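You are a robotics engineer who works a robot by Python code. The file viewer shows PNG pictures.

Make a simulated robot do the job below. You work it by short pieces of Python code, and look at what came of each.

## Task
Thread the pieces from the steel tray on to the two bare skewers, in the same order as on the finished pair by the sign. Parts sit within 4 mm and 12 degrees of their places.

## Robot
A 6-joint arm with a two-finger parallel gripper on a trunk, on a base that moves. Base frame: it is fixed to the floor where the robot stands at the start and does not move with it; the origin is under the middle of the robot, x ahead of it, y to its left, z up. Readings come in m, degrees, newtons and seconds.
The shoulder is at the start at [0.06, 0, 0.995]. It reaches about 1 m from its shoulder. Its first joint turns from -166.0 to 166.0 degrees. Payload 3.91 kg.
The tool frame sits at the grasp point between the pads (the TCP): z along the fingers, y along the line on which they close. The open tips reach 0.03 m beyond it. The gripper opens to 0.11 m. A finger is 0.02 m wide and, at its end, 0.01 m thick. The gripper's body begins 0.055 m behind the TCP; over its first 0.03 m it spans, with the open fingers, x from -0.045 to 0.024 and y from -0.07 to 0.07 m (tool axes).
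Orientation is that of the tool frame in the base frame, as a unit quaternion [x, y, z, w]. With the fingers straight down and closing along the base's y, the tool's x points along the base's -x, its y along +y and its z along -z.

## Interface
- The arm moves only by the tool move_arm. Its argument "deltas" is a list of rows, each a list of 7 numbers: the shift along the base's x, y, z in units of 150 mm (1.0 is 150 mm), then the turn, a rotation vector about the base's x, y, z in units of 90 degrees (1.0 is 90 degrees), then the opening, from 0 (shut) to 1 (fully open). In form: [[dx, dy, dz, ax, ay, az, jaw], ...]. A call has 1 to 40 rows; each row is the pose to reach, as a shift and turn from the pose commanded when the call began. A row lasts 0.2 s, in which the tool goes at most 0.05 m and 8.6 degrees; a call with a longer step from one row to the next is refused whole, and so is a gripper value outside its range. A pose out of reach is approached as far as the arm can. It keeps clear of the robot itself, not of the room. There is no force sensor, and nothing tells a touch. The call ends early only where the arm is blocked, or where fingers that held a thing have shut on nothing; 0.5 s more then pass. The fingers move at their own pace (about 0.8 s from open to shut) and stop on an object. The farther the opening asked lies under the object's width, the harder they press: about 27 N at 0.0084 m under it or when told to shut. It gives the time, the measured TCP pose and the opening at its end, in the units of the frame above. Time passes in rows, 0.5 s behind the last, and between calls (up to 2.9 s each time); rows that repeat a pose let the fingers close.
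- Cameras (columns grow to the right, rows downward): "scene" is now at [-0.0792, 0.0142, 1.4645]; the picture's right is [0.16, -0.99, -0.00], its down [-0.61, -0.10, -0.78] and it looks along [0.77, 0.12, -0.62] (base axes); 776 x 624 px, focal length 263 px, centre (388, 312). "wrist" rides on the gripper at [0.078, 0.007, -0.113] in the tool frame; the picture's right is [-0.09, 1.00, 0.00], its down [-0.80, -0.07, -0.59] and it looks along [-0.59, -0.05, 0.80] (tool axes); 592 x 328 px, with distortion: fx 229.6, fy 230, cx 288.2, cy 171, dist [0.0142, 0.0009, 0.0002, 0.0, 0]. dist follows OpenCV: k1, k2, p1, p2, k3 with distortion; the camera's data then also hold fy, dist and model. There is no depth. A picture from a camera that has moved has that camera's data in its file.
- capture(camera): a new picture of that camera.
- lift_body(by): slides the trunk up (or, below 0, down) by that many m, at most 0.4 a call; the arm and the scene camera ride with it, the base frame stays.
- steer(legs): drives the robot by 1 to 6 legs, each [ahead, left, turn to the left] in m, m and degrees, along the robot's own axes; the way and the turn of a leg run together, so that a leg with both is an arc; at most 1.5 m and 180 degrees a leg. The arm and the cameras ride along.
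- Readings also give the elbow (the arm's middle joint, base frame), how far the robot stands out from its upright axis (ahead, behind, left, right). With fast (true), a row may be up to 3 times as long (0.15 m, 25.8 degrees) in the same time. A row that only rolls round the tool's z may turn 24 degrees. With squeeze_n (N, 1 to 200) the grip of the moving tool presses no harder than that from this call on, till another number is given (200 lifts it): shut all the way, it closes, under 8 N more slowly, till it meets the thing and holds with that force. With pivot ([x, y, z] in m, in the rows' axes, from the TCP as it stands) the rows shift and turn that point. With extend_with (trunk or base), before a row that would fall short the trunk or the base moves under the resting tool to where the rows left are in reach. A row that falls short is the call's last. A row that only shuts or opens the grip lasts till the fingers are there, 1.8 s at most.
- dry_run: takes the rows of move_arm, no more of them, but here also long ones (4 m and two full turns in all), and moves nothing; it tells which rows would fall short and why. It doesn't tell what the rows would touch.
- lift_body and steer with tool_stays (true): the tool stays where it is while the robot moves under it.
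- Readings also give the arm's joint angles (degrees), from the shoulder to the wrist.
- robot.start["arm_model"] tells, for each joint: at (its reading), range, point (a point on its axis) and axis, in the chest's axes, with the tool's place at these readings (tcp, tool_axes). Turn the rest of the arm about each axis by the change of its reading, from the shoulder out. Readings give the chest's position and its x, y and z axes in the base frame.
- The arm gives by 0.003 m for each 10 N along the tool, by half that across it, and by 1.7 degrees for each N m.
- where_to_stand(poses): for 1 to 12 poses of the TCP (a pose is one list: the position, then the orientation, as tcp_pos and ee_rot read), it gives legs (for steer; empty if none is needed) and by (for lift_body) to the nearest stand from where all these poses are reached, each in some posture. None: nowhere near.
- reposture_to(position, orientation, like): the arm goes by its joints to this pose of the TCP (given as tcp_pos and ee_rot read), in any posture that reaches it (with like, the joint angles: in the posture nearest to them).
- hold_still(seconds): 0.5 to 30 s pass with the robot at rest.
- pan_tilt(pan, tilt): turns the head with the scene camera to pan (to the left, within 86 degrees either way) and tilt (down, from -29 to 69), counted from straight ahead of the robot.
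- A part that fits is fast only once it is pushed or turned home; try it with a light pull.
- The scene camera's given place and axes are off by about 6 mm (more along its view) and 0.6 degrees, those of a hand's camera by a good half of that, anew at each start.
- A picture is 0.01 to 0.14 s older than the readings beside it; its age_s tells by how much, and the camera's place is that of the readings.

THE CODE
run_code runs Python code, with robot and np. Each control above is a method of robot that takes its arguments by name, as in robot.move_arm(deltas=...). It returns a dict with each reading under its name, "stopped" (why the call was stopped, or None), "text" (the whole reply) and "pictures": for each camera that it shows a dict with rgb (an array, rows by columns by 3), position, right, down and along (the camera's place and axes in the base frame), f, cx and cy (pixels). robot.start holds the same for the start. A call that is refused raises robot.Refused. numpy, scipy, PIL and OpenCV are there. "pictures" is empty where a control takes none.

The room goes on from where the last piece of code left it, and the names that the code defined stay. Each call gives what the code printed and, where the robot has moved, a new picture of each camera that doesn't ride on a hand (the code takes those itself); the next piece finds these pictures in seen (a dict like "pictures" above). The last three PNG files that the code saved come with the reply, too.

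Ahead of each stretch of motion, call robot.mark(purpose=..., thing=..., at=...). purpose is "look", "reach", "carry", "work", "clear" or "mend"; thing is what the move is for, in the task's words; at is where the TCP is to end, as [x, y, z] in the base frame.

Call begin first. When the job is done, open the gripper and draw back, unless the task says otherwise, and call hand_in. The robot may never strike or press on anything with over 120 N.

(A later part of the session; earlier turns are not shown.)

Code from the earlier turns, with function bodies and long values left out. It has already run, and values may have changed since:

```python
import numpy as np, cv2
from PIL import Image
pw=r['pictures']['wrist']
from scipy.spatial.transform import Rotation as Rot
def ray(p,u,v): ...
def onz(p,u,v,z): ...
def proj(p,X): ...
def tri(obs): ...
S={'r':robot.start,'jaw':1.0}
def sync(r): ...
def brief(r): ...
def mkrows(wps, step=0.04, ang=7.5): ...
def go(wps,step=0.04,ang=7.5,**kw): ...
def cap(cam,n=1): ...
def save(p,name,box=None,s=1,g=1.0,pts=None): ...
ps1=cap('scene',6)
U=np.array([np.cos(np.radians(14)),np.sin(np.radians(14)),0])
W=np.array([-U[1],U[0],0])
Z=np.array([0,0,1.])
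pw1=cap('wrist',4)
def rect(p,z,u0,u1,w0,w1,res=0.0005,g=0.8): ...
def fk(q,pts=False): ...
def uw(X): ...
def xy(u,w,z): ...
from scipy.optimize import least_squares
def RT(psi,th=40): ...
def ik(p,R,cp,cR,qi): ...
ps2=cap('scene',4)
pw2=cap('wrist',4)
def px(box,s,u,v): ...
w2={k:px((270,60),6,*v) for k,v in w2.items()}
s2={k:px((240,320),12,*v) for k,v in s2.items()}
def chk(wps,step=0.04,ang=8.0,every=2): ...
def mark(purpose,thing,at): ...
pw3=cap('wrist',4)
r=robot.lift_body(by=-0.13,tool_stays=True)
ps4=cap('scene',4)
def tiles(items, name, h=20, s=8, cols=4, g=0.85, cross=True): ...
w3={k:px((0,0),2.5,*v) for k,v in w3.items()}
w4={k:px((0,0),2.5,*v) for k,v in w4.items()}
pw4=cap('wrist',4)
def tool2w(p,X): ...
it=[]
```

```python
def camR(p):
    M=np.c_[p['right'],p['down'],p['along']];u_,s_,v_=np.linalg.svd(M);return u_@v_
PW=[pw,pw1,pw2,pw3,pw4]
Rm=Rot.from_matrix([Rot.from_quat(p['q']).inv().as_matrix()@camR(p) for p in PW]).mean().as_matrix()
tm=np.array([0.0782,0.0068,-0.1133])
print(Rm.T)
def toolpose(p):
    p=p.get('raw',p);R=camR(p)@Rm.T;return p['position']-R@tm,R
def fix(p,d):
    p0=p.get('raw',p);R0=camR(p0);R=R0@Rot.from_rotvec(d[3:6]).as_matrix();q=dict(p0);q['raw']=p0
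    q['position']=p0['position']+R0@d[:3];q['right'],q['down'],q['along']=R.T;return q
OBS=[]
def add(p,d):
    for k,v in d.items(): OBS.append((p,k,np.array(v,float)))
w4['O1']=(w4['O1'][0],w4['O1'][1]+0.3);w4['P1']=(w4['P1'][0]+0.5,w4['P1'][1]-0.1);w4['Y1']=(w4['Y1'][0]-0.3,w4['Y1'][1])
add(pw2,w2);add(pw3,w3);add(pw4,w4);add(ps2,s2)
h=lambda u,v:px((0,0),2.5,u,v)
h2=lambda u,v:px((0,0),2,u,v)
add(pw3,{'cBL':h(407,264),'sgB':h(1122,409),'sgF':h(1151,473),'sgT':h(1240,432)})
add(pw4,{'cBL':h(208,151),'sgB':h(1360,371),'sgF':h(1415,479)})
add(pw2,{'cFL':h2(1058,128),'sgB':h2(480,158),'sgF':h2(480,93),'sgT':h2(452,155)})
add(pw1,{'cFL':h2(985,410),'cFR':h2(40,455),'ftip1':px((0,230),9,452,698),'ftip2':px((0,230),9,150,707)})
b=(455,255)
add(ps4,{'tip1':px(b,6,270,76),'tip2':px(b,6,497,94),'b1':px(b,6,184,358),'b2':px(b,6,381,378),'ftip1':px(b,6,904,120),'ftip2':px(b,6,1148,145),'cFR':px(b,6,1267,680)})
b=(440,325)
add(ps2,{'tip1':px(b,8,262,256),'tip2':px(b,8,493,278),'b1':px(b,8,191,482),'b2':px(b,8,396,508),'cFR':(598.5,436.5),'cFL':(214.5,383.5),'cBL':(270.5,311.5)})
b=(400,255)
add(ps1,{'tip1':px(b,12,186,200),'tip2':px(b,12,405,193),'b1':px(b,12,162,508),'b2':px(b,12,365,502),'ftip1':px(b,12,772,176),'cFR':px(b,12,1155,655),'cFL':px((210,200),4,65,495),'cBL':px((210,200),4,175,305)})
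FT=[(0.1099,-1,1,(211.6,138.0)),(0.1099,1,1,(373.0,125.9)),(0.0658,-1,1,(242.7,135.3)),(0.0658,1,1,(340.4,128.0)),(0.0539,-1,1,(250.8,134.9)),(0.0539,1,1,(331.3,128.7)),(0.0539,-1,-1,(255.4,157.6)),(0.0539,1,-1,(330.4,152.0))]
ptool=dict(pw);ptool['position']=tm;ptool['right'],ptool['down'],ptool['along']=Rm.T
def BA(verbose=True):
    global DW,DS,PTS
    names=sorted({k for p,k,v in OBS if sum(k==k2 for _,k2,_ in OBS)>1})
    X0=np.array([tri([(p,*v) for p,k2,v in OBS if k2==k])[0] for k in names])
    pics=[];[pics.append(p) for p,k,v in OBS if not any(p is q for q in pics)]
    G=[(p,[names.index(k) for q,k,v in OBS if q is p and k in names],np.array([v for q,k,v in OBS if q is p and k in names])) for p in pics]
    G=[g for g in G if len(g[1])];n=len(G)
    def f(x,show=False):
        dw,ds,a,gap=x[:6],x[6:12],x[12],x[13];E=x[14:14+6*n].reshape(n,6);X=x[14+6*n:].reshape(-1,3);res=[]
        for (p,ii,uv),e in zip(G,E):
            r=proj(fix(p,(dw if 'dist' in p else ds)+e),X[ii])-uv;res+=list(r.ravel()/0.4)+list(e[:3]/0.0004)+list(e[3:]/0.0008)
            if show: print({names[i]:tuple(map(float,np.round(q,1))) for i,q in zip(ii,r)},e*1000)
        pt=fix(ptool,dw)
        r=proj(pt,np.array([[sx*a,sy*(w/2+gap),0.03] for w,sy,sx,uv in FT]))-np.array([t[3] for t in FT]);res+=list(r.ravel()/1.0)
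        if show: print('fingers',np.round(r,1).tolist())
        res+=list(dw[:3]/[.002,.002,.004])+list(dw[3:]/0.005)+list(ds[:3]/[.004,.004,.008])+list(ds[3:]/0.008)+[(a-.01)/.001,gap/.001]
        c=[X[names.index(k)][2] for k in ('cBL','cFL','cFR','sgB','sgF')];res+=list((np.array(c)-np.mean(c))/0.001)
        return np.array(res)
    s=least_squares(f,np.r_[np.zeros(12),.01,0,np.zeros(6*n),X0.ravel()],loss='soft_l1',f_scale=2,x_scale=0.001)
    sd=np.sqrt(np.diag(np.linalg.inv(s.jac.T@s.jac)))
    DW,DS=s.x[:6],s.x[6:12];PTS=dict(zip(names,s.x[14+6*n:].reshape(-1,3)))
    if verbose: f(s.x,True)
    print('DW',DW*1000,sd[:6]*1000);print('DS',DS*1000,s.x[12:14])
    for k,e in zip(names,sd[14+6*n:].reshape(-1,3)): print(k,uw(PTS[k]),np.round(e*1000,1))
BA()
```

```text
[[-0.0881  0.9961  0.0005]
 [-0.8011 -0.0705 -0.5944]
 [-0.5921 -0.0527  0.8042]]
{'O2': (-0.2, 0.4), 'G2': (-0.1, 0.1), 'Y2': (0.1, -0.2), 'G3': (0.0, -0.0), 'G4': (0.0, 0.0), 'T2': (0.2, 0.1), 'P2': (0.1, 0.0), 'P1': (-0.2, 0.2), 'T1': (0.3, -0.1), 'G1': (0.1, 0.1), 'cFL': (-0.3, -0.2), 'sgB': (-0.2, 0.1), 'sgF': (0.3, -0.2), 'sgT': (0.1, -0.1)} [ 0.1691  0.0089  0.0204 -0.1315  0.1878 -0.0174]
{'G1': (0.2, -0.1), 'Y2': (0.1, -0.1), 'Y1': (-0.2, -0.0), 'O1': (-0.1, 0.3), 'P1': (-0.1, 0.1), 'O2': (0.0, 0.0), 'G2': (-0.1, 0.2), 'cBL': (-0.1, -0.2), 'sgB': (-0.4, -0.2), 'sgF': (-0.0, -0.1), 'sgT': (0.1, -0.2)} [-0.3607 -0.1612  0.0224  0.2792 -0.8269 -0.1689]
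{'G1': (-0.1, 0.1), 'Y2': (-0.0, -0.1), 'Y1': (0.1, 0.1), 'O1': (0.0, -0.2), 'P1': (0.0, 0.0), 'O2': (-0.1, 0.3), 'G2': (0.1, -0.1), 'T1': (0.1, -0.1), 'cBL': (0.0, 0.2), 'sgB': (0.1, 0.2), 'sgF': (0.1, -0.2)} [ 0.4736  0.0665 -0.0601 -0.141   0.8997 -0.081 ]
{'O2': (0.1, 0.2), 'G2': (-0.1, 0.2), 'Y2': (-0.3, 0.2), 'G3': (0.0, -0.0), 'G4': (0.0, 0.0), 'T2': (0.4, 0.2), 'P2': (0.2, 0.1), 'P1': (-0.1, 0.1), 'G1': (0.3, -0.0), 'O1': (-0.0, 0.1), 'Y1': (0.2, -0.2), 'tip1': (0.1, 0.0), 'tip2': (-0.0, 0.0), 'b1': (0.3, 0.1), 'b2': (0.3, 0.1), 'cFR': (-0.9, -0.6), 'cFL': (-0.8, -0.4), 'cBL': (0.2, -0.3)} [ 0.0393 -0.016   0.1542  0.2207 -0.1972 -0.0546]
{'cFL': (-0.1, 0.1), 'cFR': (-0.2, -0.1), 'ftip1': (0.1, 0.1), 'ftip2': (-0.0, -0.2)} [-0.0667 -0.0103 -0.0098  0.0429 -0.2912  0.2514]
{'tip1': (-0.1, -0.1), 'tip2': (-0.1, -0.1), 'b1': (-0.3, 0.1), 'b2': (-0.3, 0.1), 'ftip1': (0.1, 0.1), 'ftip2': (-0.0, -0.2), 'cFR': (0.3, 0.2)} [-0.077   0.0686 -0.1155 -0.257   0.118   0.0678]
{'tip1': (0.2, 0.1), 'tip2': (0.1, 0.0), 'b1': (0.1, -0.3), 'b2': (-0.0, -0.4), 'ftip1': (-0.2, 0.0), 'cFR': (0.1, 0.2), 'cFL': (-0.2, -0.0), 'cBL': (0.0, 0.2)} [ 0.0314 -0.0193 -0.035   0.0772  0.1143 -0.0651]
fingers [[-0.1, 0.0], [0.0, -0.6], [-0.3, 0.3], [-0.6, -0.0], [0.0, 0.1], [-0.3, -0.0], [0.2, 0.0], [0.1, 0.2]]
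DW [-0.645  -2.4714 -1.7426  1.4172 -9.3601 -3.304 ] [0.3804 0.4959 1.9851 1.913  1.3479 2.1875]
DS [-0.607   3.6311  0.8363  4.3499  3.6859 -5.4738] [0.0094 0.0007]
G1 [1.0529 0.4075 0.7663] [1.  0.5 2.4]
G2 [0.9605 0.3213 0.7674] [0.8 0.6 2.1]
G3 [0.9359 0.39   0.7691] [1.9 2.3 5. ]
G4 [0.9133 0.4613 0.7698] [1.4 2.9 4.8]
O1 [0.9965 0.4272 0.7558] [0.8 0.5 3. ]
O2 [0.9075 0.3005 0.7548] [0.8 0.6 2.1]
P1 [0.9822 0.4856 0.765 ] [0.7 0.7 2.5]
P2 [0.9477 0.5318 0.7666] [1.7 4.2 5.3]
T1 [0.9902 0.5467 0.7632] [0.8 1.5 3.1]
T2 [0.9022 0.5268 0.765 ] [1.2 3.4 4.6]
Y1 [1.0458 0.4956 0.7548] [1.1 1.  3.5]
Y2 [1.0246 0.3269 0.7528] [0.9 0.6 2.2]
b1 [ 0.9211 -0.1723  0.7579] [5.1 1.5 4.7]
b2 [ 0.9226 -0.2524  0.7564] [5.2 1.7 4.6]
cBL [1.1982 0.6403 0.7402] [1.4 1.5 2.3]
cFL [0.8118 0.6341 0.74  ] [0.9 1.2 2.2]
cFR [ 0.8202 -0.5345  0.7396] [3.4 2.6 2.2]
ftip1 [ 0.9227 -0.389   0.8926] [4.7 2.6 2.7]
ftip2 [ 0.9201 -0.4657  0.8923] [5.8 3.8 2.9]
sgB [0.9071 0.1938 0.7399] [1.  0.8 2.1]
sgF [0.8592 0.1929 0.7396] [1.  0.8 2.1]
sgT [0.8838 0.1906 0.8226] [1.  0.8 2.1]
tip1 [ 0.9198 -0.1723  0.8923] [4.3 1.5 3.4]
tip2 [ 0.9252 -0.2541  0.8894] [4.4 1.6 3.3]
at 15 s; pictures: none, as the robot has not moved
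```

```python
def F(p): return fix(p,DW if 'dist' in p else DS)
GP=np.array([0,0,0.02])
def tcp_for(G,R): return np.array(G)-R.apply(GP)
def hv(psi):
    a=np.radians(psi);return np.cos(a)*U+np.sin(a)*W,-np.sin(a)*U+np.cos(a)*W
def top(p,C,psi,half=0.03,res=0.0001,g=0.8,grid=0.005,marks=()):
    # picture laid on the level plane through C; up = finger heading
    h_,l_=hv(psi);n=int(round(2*half/res));t=half-(np.arange(n)+.5)*res
    X=C+t[:,None,None]*h_+t[None,:,None]*l_
    m=proj(F(p),X.reshape(-1,3)).reshape(n,n,2).astype(np.float32)
    a=cv2.remap(p['rgb'],m[...,0],m[...,1],cv2.INTER_CUBIC);a=(255*(a/255.)**g).astype(np.uint8).copy()
    k=int(half/grid)
    for i in range(-k,k+1):
        for j in range(-k,k+1): cv2.circle(a,(int(round(n/2+i*grid/res)),int(round(n/2+j*grid/res))),2 if i==j==0 else 1,(0,255,255),-1)
    for M in marks: cv2.drawMarker(a,(int(n/2-(M-C)@l_/res),int(n/2-(M-C)@h_/res)),(255,0,0),cv2.MARKER_CROSS,10)
    return a
def show(ims,name,cols=3):
    ims=list(ims)
    while len(ims)>cols and len(ims)%cols: ims.append(np.zeros_like(ims[0]))
    Image.fromarray(np.vstack([np.hstack(ims[i:i+cols]) for i in range(0,len(ims),cols)])).save(name)
show([top(pw4,PTS[k],ps_,res=0.00012) for k,ps_ in [('O1',-17),('Y1',35),('Y2',-45),('G1',0),('G2',0),('O2',0)]],'a.png')
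show([top(pw2,PTS[k],ps_,res=0.00012) for k,ps_ in [('P1',0),('P2',0),('G3',0),('G4',0),('G2',0),('O2',0)]],'b.png')
```

```text
at 15 s; pictures: a.png, b.png
```

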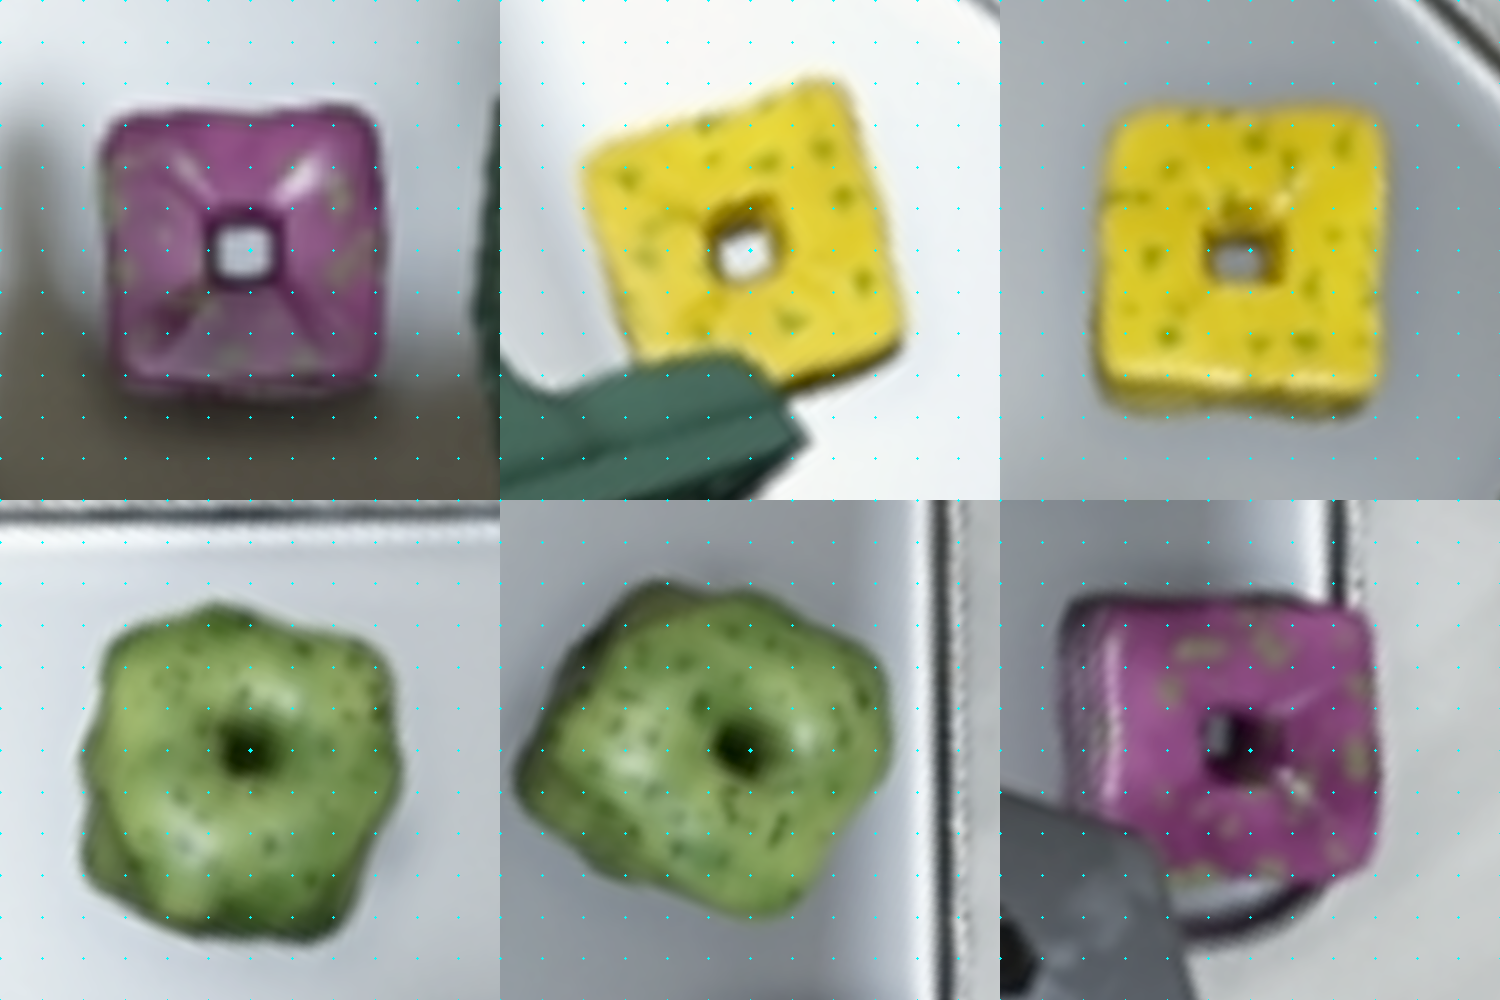

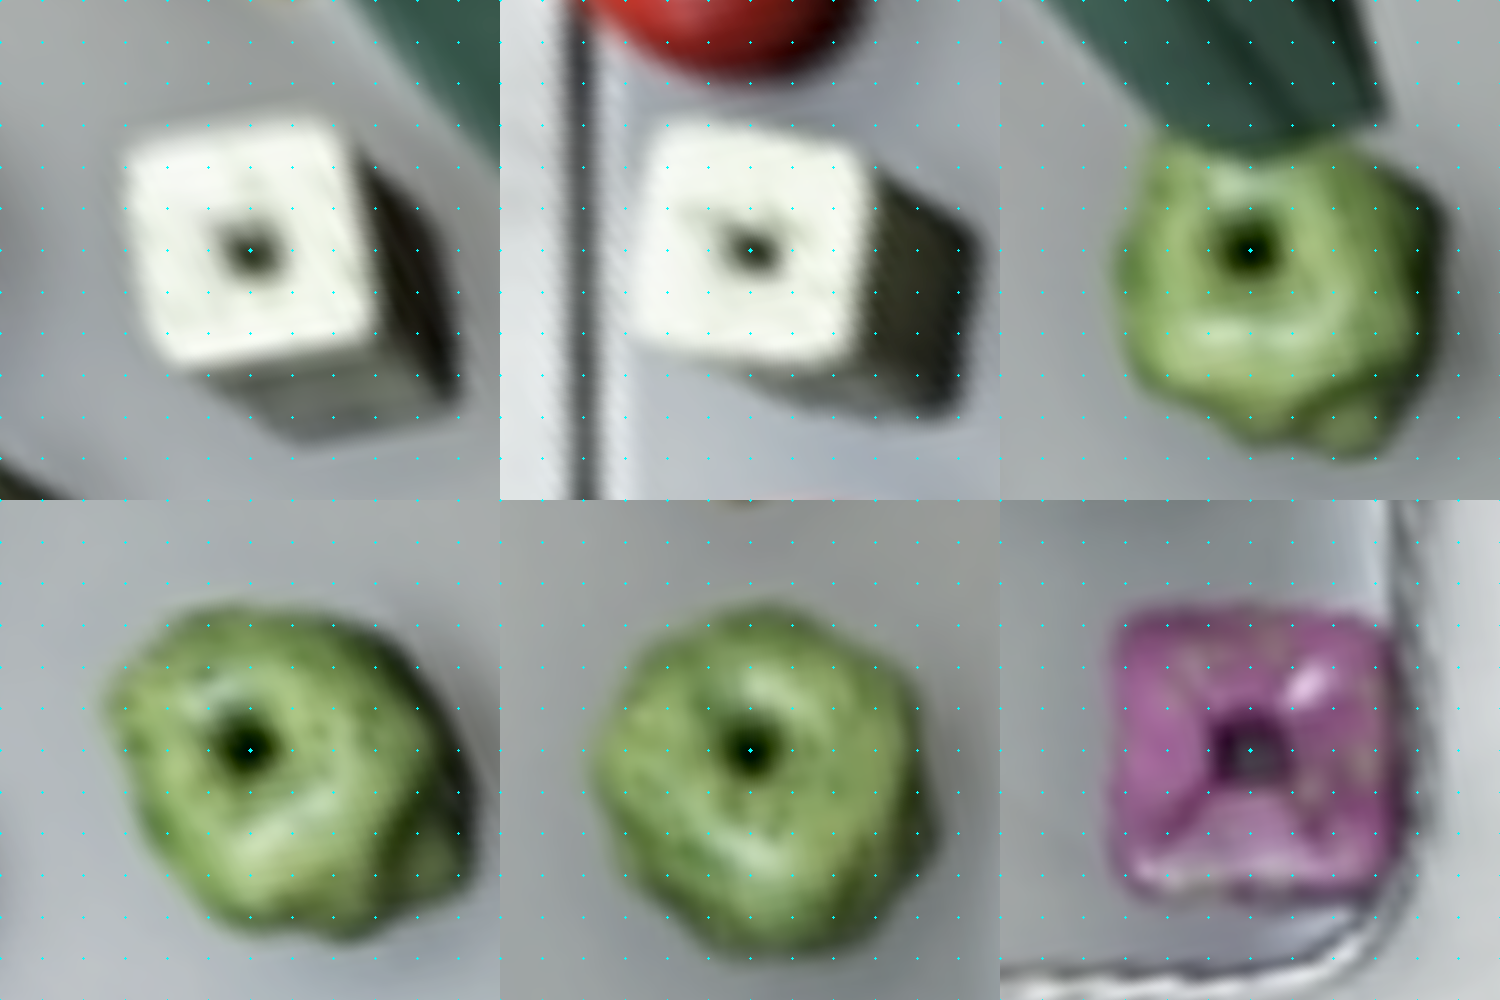

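```python
def jw(w): return float((w+0.001)/0.11)
def Gnow(p):
    t,R=toolpose(p);return t+R@GP
def ang(p):
    t,R=toolpose(p);z=R[:,2];y=R[:,1]
    return np.round([np.degrees(np.arctan2(y@U,-y@W)),np.degrees(np.arccos(-z[2])),np.degrees(np.arcsin(y[2]))],2)
def goG(wps,**kw):
    return go([(tcp_for(w[0],w[1]),)+tuple(w[1:]) for w in wps],**kw)
def Gc(): return S['p']+S['R'].apply(GP)
def look(n=3):
    p=cap('wrist',n);print('G',uw(Gnow(p)),'cmd',uw(Gc()),'ang',ang(p),'w',p['w'],'sd',round(p['sd'],1));return p
C=PTS['O1'].copy();C[2]=0.757;R=RT(-16)
mark('reach','onion piece',tcp_for(C,R))
goG([(C+0.028*Z,R,jw(0.048))],step=0.03)
pw5=look()
show([top(pw5,PTS['O1'],-16,half=0.04)],'a.png');save(pw5,'b.png',None,2.5,0.9,pts=proj(F(pw5),np.array([PTS[k] for k in w4])))
```

```text
t 16.8 stopped None tcp [0.8504, 0.6561, 0.8001] q [0.94, -0.015, 0.341, 0.008] w 0.048 j [-59.9, 42.2, 0.0, 62.8, -41.7, 69.4, -91.3]
G [0.9977 0.4278 0.7853] cmd [0.9965 0.4272 0.785 ] ang [-15.95  39.99   0.32] w 0.048 sd 1.5
at 17 s; pictures: scene, a.png, b.png
```

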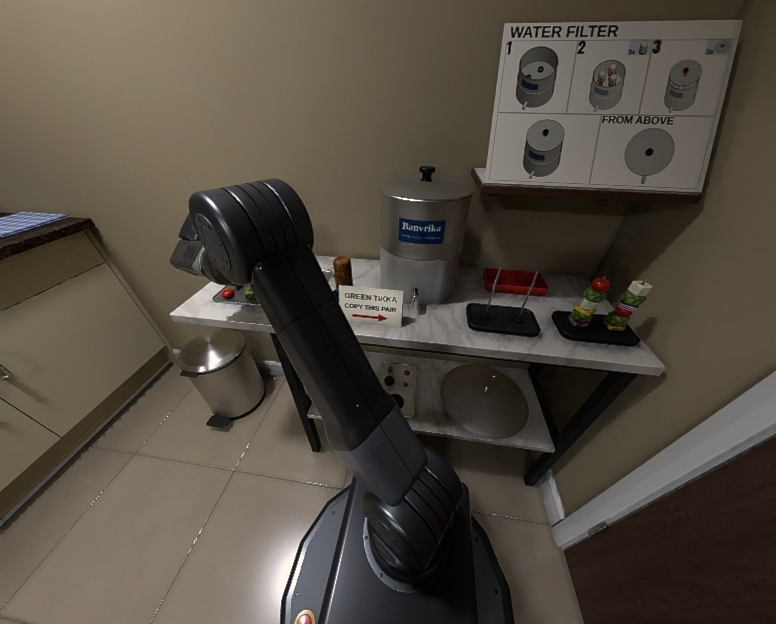

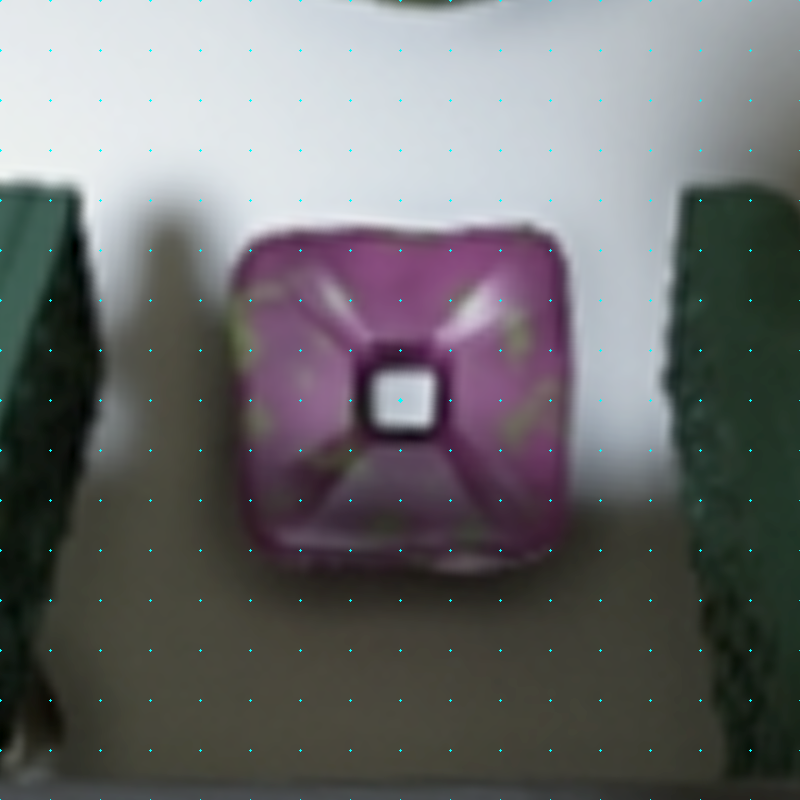

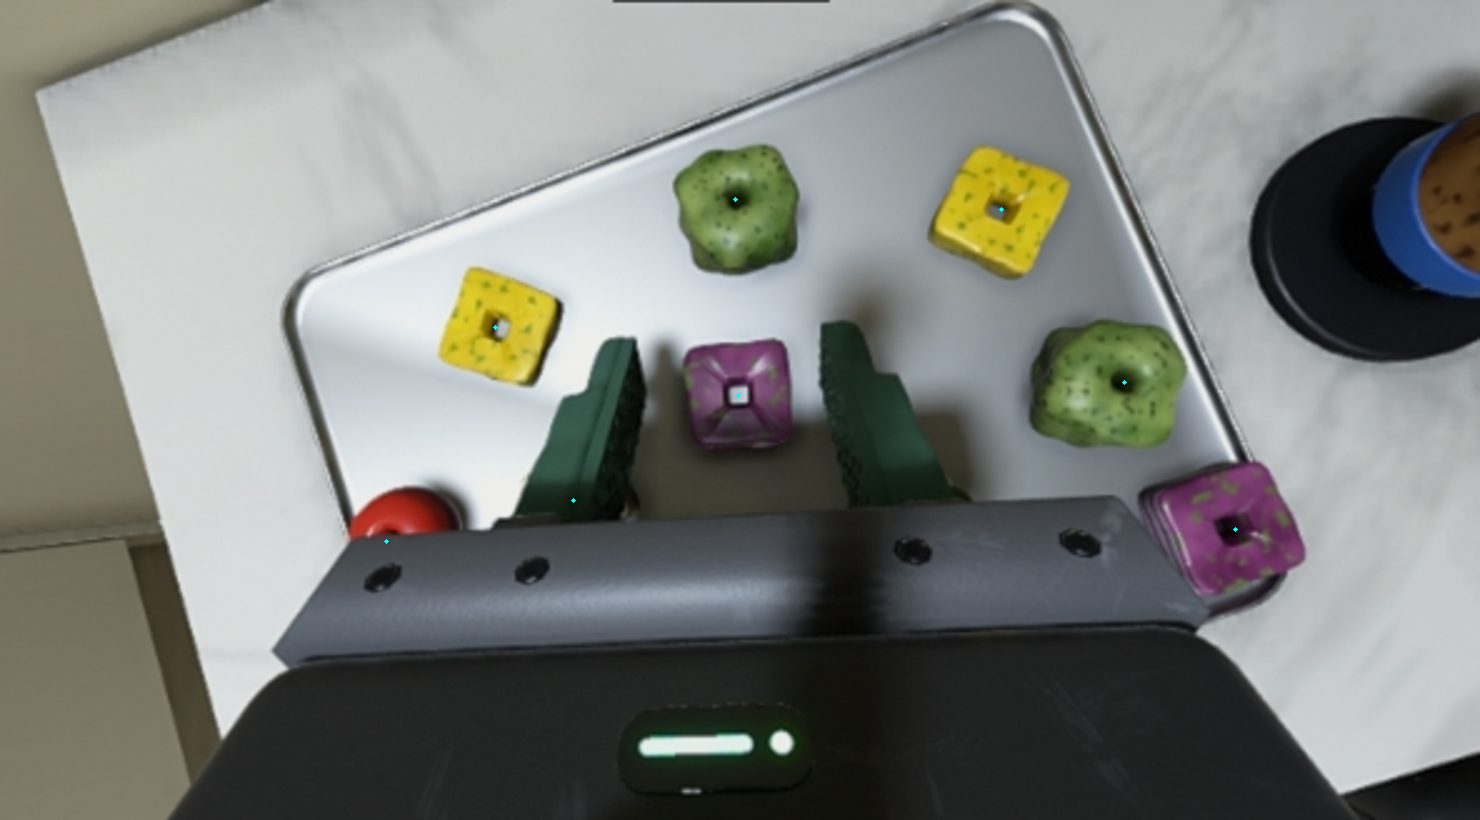

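```python
def grasp(C,R,pre,sq=12,via=()):
    off=Gc()-Gnow(pre)
    r=goG([(v+off,R,None,0.02) for v in via]+[(C+off+0.004*Z,R,None,0.02),(C+off,R,None),(C+off,R,0.0)],squeeze_n=sq)
    return look()
C=PTS['O1'].copy();C[2]=0.759
pg=grasp(C,R,pw5)
show([top(pg,PTS['O1'],-16,half=0.04)],'a.png');save(pg,'b.png',None,2.5,0.9,pts=proj(F(pg),np.array([PTS[k] for k in w4])))
```

```text
t 19.0 stopped None tcp [0.8501, 0.6545, 0.7735] q [0.939, -0.016, 0.343, 0.005] w 0.0335 j [-59.9, 43.0, 0.0, 66.0, -42.9, 66.2, -88.2]
G [0.9963 0.4262 0.759 ] cmd [0.9954 0.4265 0.7587] ang [-15.99  40.06  -0.08] w 0.0335 sd 1.4
at 19 s; pictures: scene, a.png, b.png
```

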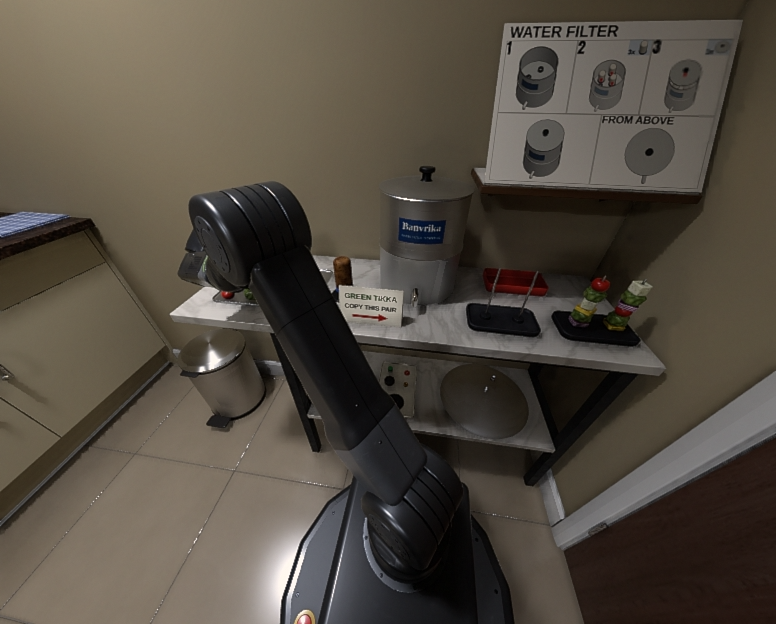

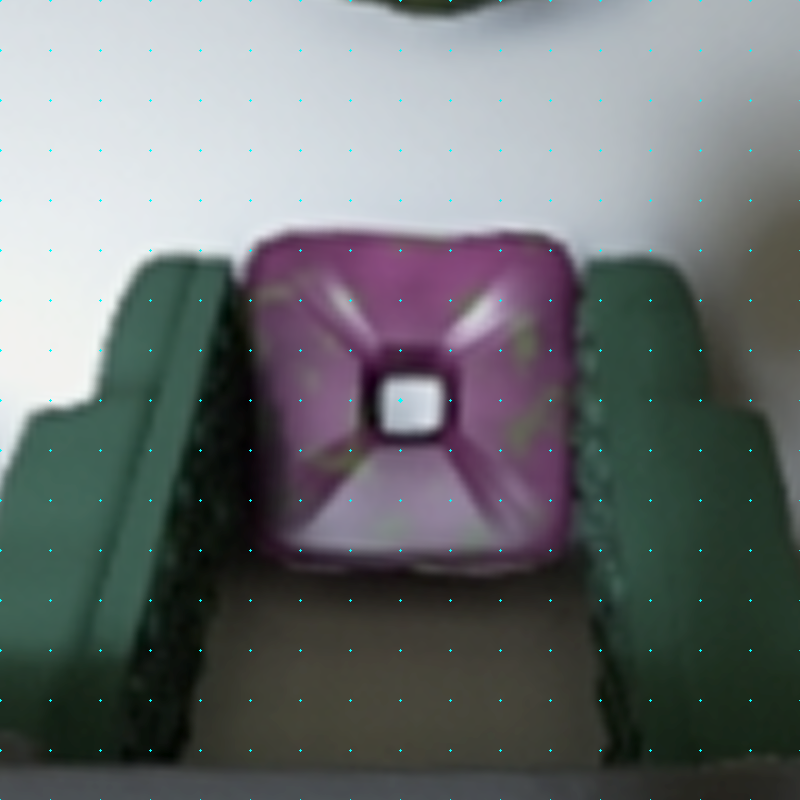

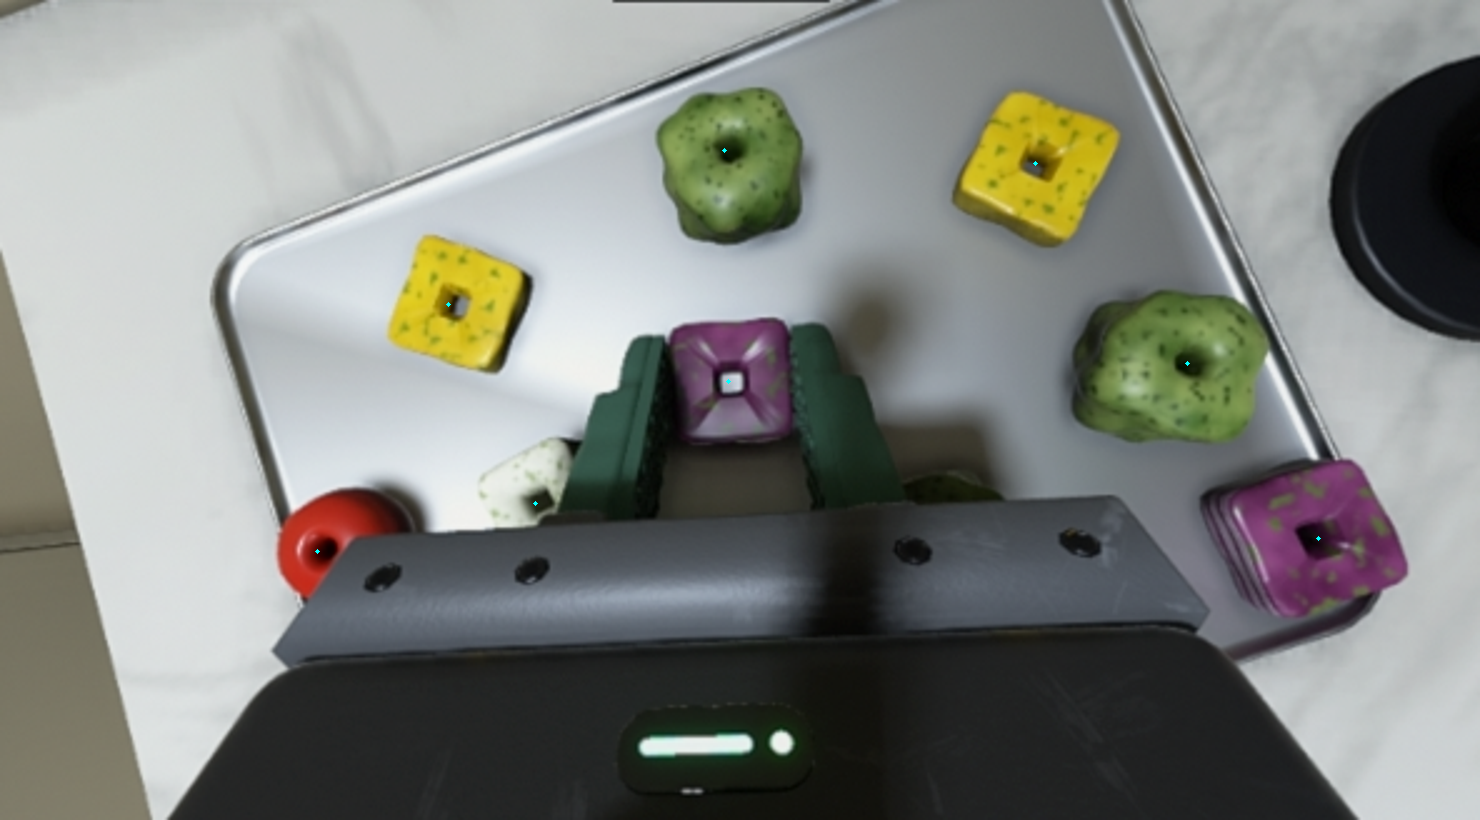

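```python
from scipy.interpolate import BSpline
def path(ctrl,R1,jaw=None,vmax=0.046,v0=0.014,v1=0.014,acc=0.014,rs=(0.08,0.9)):
    # flowing way of the grasp point through a control polygon; returns TCP waypoints, one per row
    P=np.array([Gc()]+[np.array(c) for c in ctrl]);k=min(2,len(P)-1);n=len(P)
    sp=BSpline(np.r_[[0]*k,np.linspace(0,1,n-k+1),[1]*k],P,k);X=sp(np.linspace(0,1,600));s=np.r_[0,np.cumsum(np.linalg.norm(np.diff(X,axis=0),axis=1))];L=s[-1]
    R0=S['R'];rv=(R1*R0.inv()).as_rotvec();j0=S['jaw'];j1=j0 if jaw is None else jaw
    for m in range(1,41):
        v=np.array([min(vmax,v0+acc*i,v1+acc*(m-1-i)) for i in range(m)])
        if v.sum()<L: continue
        sk=np.cumsum(v)*L/v.sum();t=np.clip((sk/L-rs[0])/(rs[1]-rs[0]),0,1);t=0.5*t+0.5*t*t*(3-2*t)
        out=[]
        for a,b in zip(sk,t):
            R=Rot.from_rotvec(rv*b)*R0;out.append((tcp_for([np.interp(a,s,X[:,i]) for i in range(3)],R),R,j0+(j1-j0)*b,0.05))
        if np.diff(np.r_[0,t]).max()*np.degrees(np.linalg.norm(rv))<7.4: return out
PSI=-28;RS=RT(PSI)
for w_ in (-.172,-.253):
  for z_ in (.77,.93):
    print(np.round(ik(tcp_for(xy(.922,w_,z_),RS),RS,np.array(S['r']['chest position']),np.array(S['r']['chest axes']).T,[0,10,0,90,-30,40,-130])[0]))
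wp=path([Gc()+0.10*Z,xy(0.90,0.27,0.945),xy(0.88,0.02,0.945),xy(0.885,-0.135,0.935)],RS)
chk(wp,every=3)
mark('carry','onion piece to the left skewer',tcp_for(xy(.921,-.172,.773),RS))
go(wp);pa=look();psa=cap('scene',4)
save(pa,'a.png',None,2.5,0.8,pts=proj(F(pa),np.array([PTS[k] for k in ('tip1','tip2','b1','b2','ftip1','ftip2')])))
```

```text
[   5.    5.    0.  116.  -35.   25. -130.]
[   4.   -3.    0.   93.  -19.   54. -150.]
[  18.    9.    0.  109.  -15.   24. -159.]
[  18.    1.    0.   88.   -8.   52. -168.]
0 [-60.  42.   0.  64. -42.  68. -90.] 0.0
3 [-60.  34.   0.  62. -40.  77. -96.] 0.0
6 [-60.  18.   0.  75. -40.  81. -96.] 0.0
9 [-53.   4.   0.  88. -39.  80. -99.] 0.0
12 [ -38.   -6.    0.   96.  -37.   73. -111.] 0.0
15 [ -13.  -10.    0.   99.  -28.   62. -133.] 0.0
17 [  -4.   -9.    0.   98.  -23.   58. -142.] 0.0
would fall short: row 15, 16, 17, 18 (row 15: the arm would meet the robot's body; short by 0.031 m and 0.0 degrees; the last pose is in reach with the trunk moved by 0.05 m; with extend_with the robot looks for a place from which the rows are in reach)
!! t: 23.2
tcp_pos: [0.85, 0.1982, 0.9565]
ee_rot: [0.934, -0.107, 0.339, 0.041]
grip_width: 0.0335
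joint angles: [-28.8, -8.5, 0.0, 98.1, -34.7, 69.2, -118.1]
elbow: [0.419, 0.0224, 1.1234]
out of reach, approached as far as the arm can: row 15 (row 15: the arm would meet the robot's body; short by 0.034 m and 0.0 degrees)
joints allow a turn about the tool's z of: [290.0, -50.0]
trunk travel left (down, up): [-0.12, 0.42]
robot x, y, heading: [0.448, 0.083, 13.7]
stands out: [0.455, 0.28, 0.28, 0.28]
chest position: [0.4442, 0.0869, 0.7056]
chest axes: [[0.9717, 0.2361, 0.0002], [-0.2361, 0.9717, 0.0], [-0.0002, 0.0, 1.0]]
head pan, tilt: [9.1, 38.5]
t 23.2 stopped None tcp [0.85, 0.1982, 0.9565] q [0.934, -0.107, 0.339, 0.041] w 0.0335 j [-28.8, -8.5, 0.0, 98.1, -34.7, 69.2, -118.1]
G [ 0.884  -0.0211  0.9414] cmd [ 0.8841 -0.0192  0.9412] ang [-27.15  40.09   0.27] w 0.0335 sd 1.4
at 23 s; pictures: scene, a.png
```

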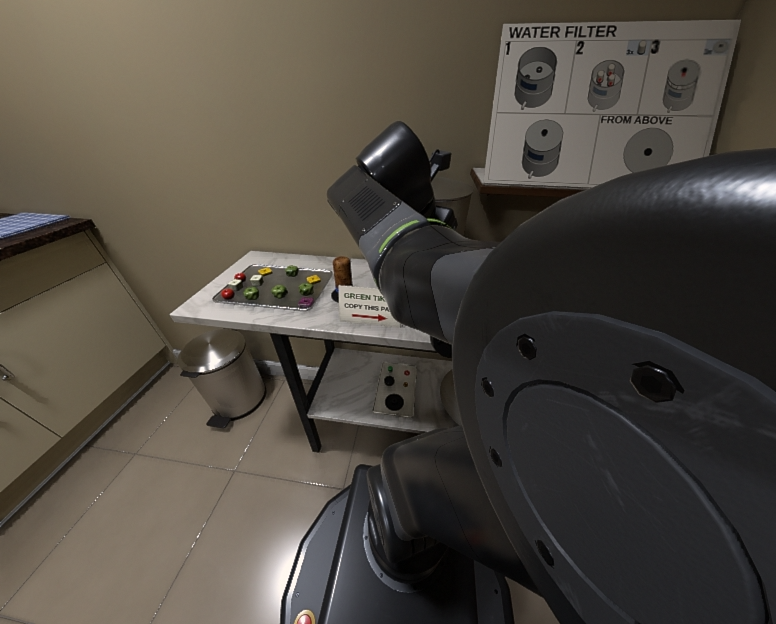

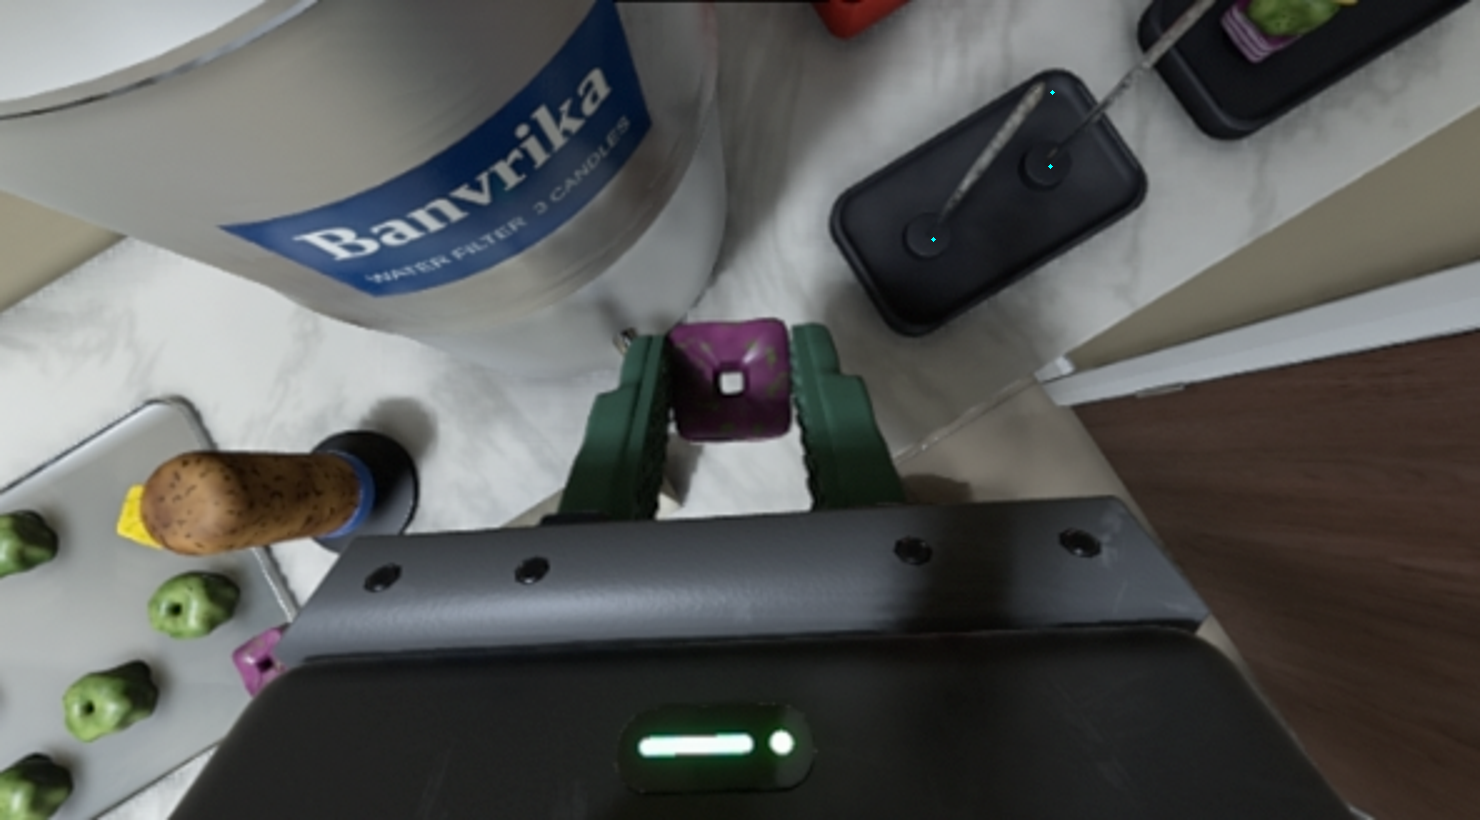

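```python
def dry(wps,**kw): return robot.dry_run(deltas=mkrows(wps,**kw)[0])['text']
def J(G,R,du=0,dz=0): 
    q,e=ik(tcp_for(G,R),R,np.array(S['r']['chest position'])+du*U+dz*Z,np.array(S['r']['chest axes']).T,[-20,10,0,90,-30,40,-130]);return np.round(q,1),round(e,3)
for u_,z_ in [(0.90,0.94),(0.91,0.93),(0.92,0.93),(0.90,0.90),(0.89,0.88)]:
    wps=[(tcp_for(xy(u_,w_,z_),RS),RS,None) for w_ in (-0.02,-0.17)]
    print(u_,z_,dry(wps,step=0.015),J(xy(u_,-0.08,z_),RS))
for w_ in (-.172,-.253):
    print(dry([(tcp_for(g,RS),RS,None) for g in (xy(.92,-.02,.93),xy(.925,w_,.93),xy(.925,w_,.77))],step=0.03))
for du in (0,-0.03,-0.05):
    print(du)
    for k,ps_ in (('Y1',-38),('Y1',52),('Y2',-46),('T1',0),('P2',-10)):
        for z_ in (0.759,0.82): print(k,ps_,z_,J(np.r_[PTS[k][:2],z_],RT(ps_),du))
save(pa,'a.png',(320,0,520,140),6,0.6)
save(psa,'b.png',(380,110,500,250),6,0.6)
```

```text
0.9 0.94 every row is in reach (array([ -15.3,   -7.4,    0. ,   96.7,  -29.5,   62.5, -129.9]), np.float64(0.0))
0.91 0.93 every row is in reach (array([ -14.7,   -5.9,    0. ,   97.3,  -29.8,   60.5, -129.3]), np.float64(0.0))
0.92 0.93 every row is in reach (array([ -14.2,   -4.5,    0. ,   96.2,  -29.7,   59.9, -129.6]), np.float64(0.0))
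0.9 0.9 every row is in reach (array([ -15. ,   -6.8,    0. ,  103. ,  -31.5,   56.5, -126.1]), np.float64(0.0))
0.89 0.88 every row is in reach (array([ -15.4,   -7.7,    0. ,  107.1,  -32.8,   54. , -123.6]), np.float64(0.0))
every row is in reach
every row is in reach
0
Y1 -38 0.759 (array([-59.5,  67.4,   0. ,  19. , -40. ,  97.3, -86.8]), np.float64(0.0))
Y1 -38 0.82 (array([-59.4,  72.2,   0. ,  -0.4, -42.2, 108.4, -96.8]), np.float64(0.0))
Y1 52 0.759 (array([ -48.8,   43. ,    0. ,   58.3,    3.7,   38.9, -185.6]), np.float64(0.0))
Y1 52 0.82 (array([ -48.8,   40.7,    0. ,   52.4,    3.2,   47.1, -184.9]), np.float64(0.0))
Y2 -46 0.759 (array([-52.7,  45.2,   0. ,  61.8, -39.9,  82.3, -72.7]), np.float64(0.0))
Y2 -46 0.82 (array([-52.7,  43.1,   0. ,  55.4, -39.4,  88.8, -78.1]), np.float64(0.0))
T1 0 0.759 (array([ -64.3,   51.9,    0. ,   49.4,  -39.6,   64.7, -103. ]), np.float64(0.0))
T1 0 0.82 (array([ -64.4,   50.4,    0. ,   42.1,  -37.4,   71.7, -108.9]), np.float64(0.0))
P2 -10 0.759 (array([-67.8,  50.4,   0. ,  52.5, -41.2,  72.1, -91.2]), np.float64(0.0))
P2 -10 0.82 (array([-67.9,  48.7,   0. ,  45.5, -39.7,  78.8, -96.9]), np.float64(0.0))
-0.03
Y1 -38 0.759 (array([-57.5,  74.2,   0. ,   4.9, -40.8, 101.6, -93.1]), np.float64(0.0))
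Y1 -38 0.82 (array([ -57.6,   75.7,    0. ,   -7.4,  -42.8,  107.6, -100.6]), np.float64(0.053))
Y1 52 0.759 (array([ -46.7,   45.9,    0. ,   52.8,    5.5,   41.6, -188.4]), np.float64(0.0))
Y1 52 0.82 (array([ -46.7,   43.9,    0. ,   46.6,    4.8,   49.8, -187.4]), np.float64(0.0))
Y2 -46 0.759 (array([-50.6,  48.1,   0. ,  56.7, -40.1,  82.7, -75.8]), np.float64(0.0))
Y2 -46 0.82 (array([-50.6,  46.2,   0. ,  50.1, -39.7,  89.2, -81.2]), np.float64(0.0))
T1 0 0.759 (array([ -62. ,   54.4,    0. ,   44.6,  -38.5,   65.1, -106.5]), np.float64(0.0))
T1 0 0.82 (array([ -62.2,   53.2,    0. ,   36.7,  -36.4,   72.4, -112.3]), np.float64(0.0))
P2 -10 0.759 (array([-65.4,  52.5,   0. ,  48.5, -40.7,  72. , -94.3]), np.float64(0.0))
P2 -10 0.82 (array([ -65.5,   51.1,    0. ,   41.1,  -39.2,   78.8, -100.1]), np.float64(0.0))
-0.05
Y1 -38 0.759 (array([-56.3,  80.2,   0. ,  -7.6, -41.7, 104.8, -98.5]), np.float64(0.024))
Y1 -38 0.82 (array([ -56.4,   76. ,    0. ,   -7.5,  -42.7,  105.2, -101.3]), np.float64(0.092))
Y1 52 0.759 (array([ -45.4,   48. ,    0. ,   48.8,    6.5,   43.6, -190.1]), np.float64(0.0))
Y1 52 0.82 (array([ -45.4,   46.2,    0. ,   42.4,    5.7,   51.8, -188.9]), np.float64(0.0))
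Y2 -46 0.759 (array([-49.2,  50.1,   0. ,  52.9, -40.1,  83.1, -77.9]), np.float64(0.0))
Y2 -46 0.82 (array([-49.2,  48.4,   0. ,  46.1, -39.8,  89.7, -83.4]), np.float64(0.0))
T1 0 0.759 (array([ -60.6,   56.3,    0. ,   41. ,  -37.7,   65.7, -109. ]), np.float64(0.0))
T1 0 0.82 (array([ -60.7,   55.4,    0. ,   32.6,  -35.7,   73.1, -114.8]), np.float64(0.0))
P2 -10 0.759 (array([-63.9,  54.1,   0. ,  45.4, -40.3,  72.2, -96.5]), np.float64(0.0))
P2 -10 0.82 (array([ -64. ,   52.9,    0. ,   37.7,  -38.8,   79.1, -102.3]), np.float64(0.0))
at 23 s; pictures: scene, a.png, b.png
```

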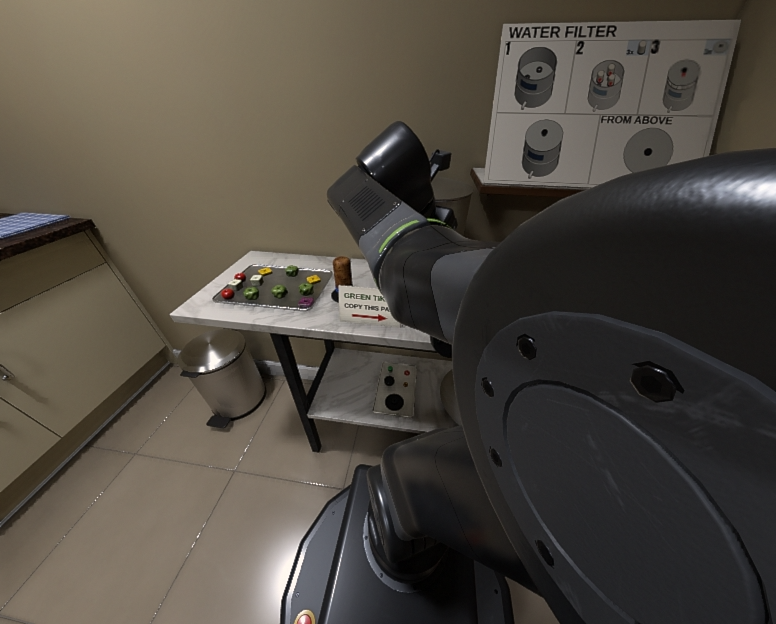

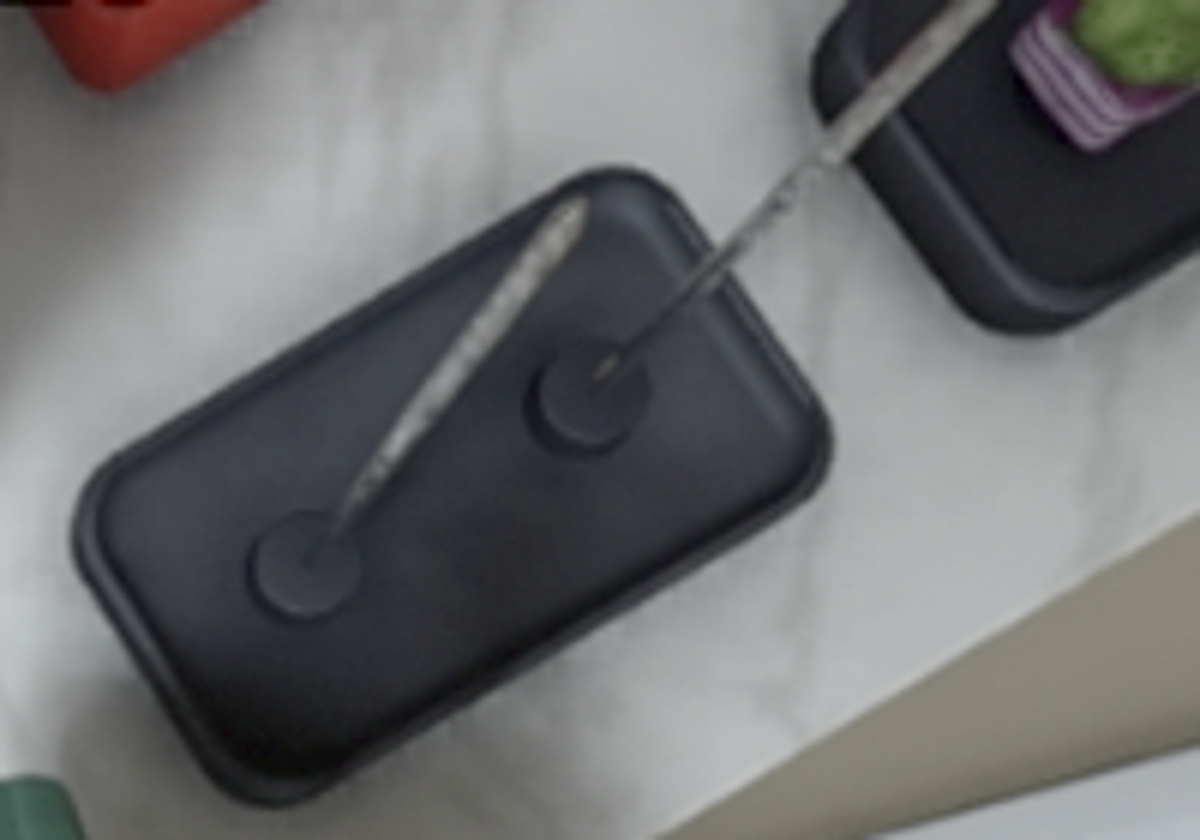

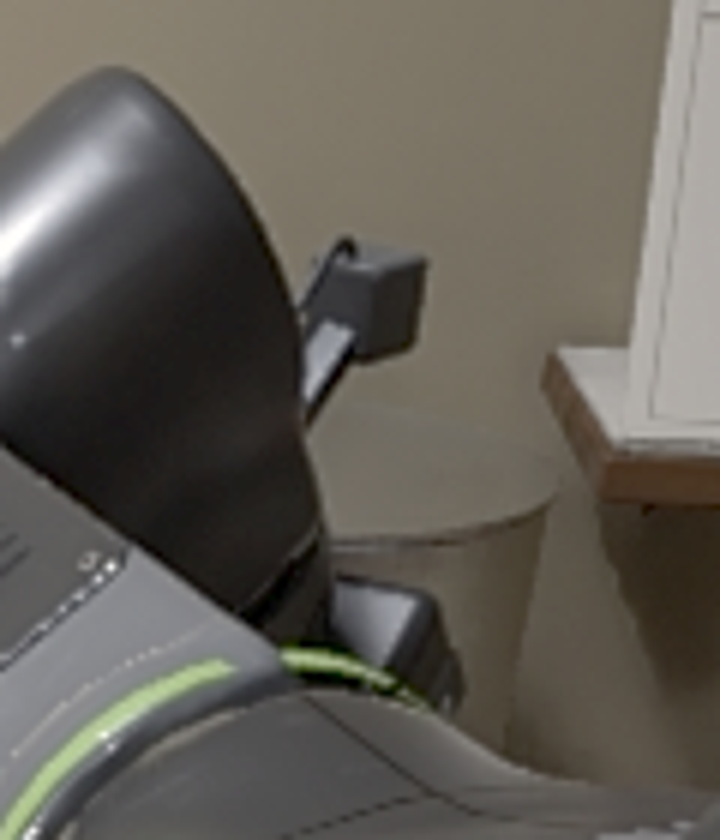

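```python
def safego(wps,**kw):
    t=dry(wps)
    if not t.startswith('every row'): raise RuntimeError(t)
    return go(wps,**kw)
wp=path([xy(0.915,-0.05,0.93),xy(0.897,-0.15,0.925)],RS)
safego(wp);pb=look()
save(pb,'a.png',None,2.5,0.8,pts=proj(F(pb),np.array([PTS[k] for k in ('tip1','tip2','b1','b2','ftip1','ftip2')])))
save(pb,'b.png',(260,30,420,190),7,0.6)
```

```text
t 24.8 stopped None tcp [0.894, 0.0723, 0.9391] q [0.932, -0.115, 0.34, 0.04] w 0.0335 j [-0.4, -7.3, 0.0, 97.7, -21.4, 54.9, -145.1]
G [ 0.8966 -0.1513  0.9253] cmd [ 0.897 -0.15   0.925] ang [-27.84  40.04  -0.2 ] w 0.0335 sd 3.1
at 25 s; pictures: scene, a.png, b.png
```

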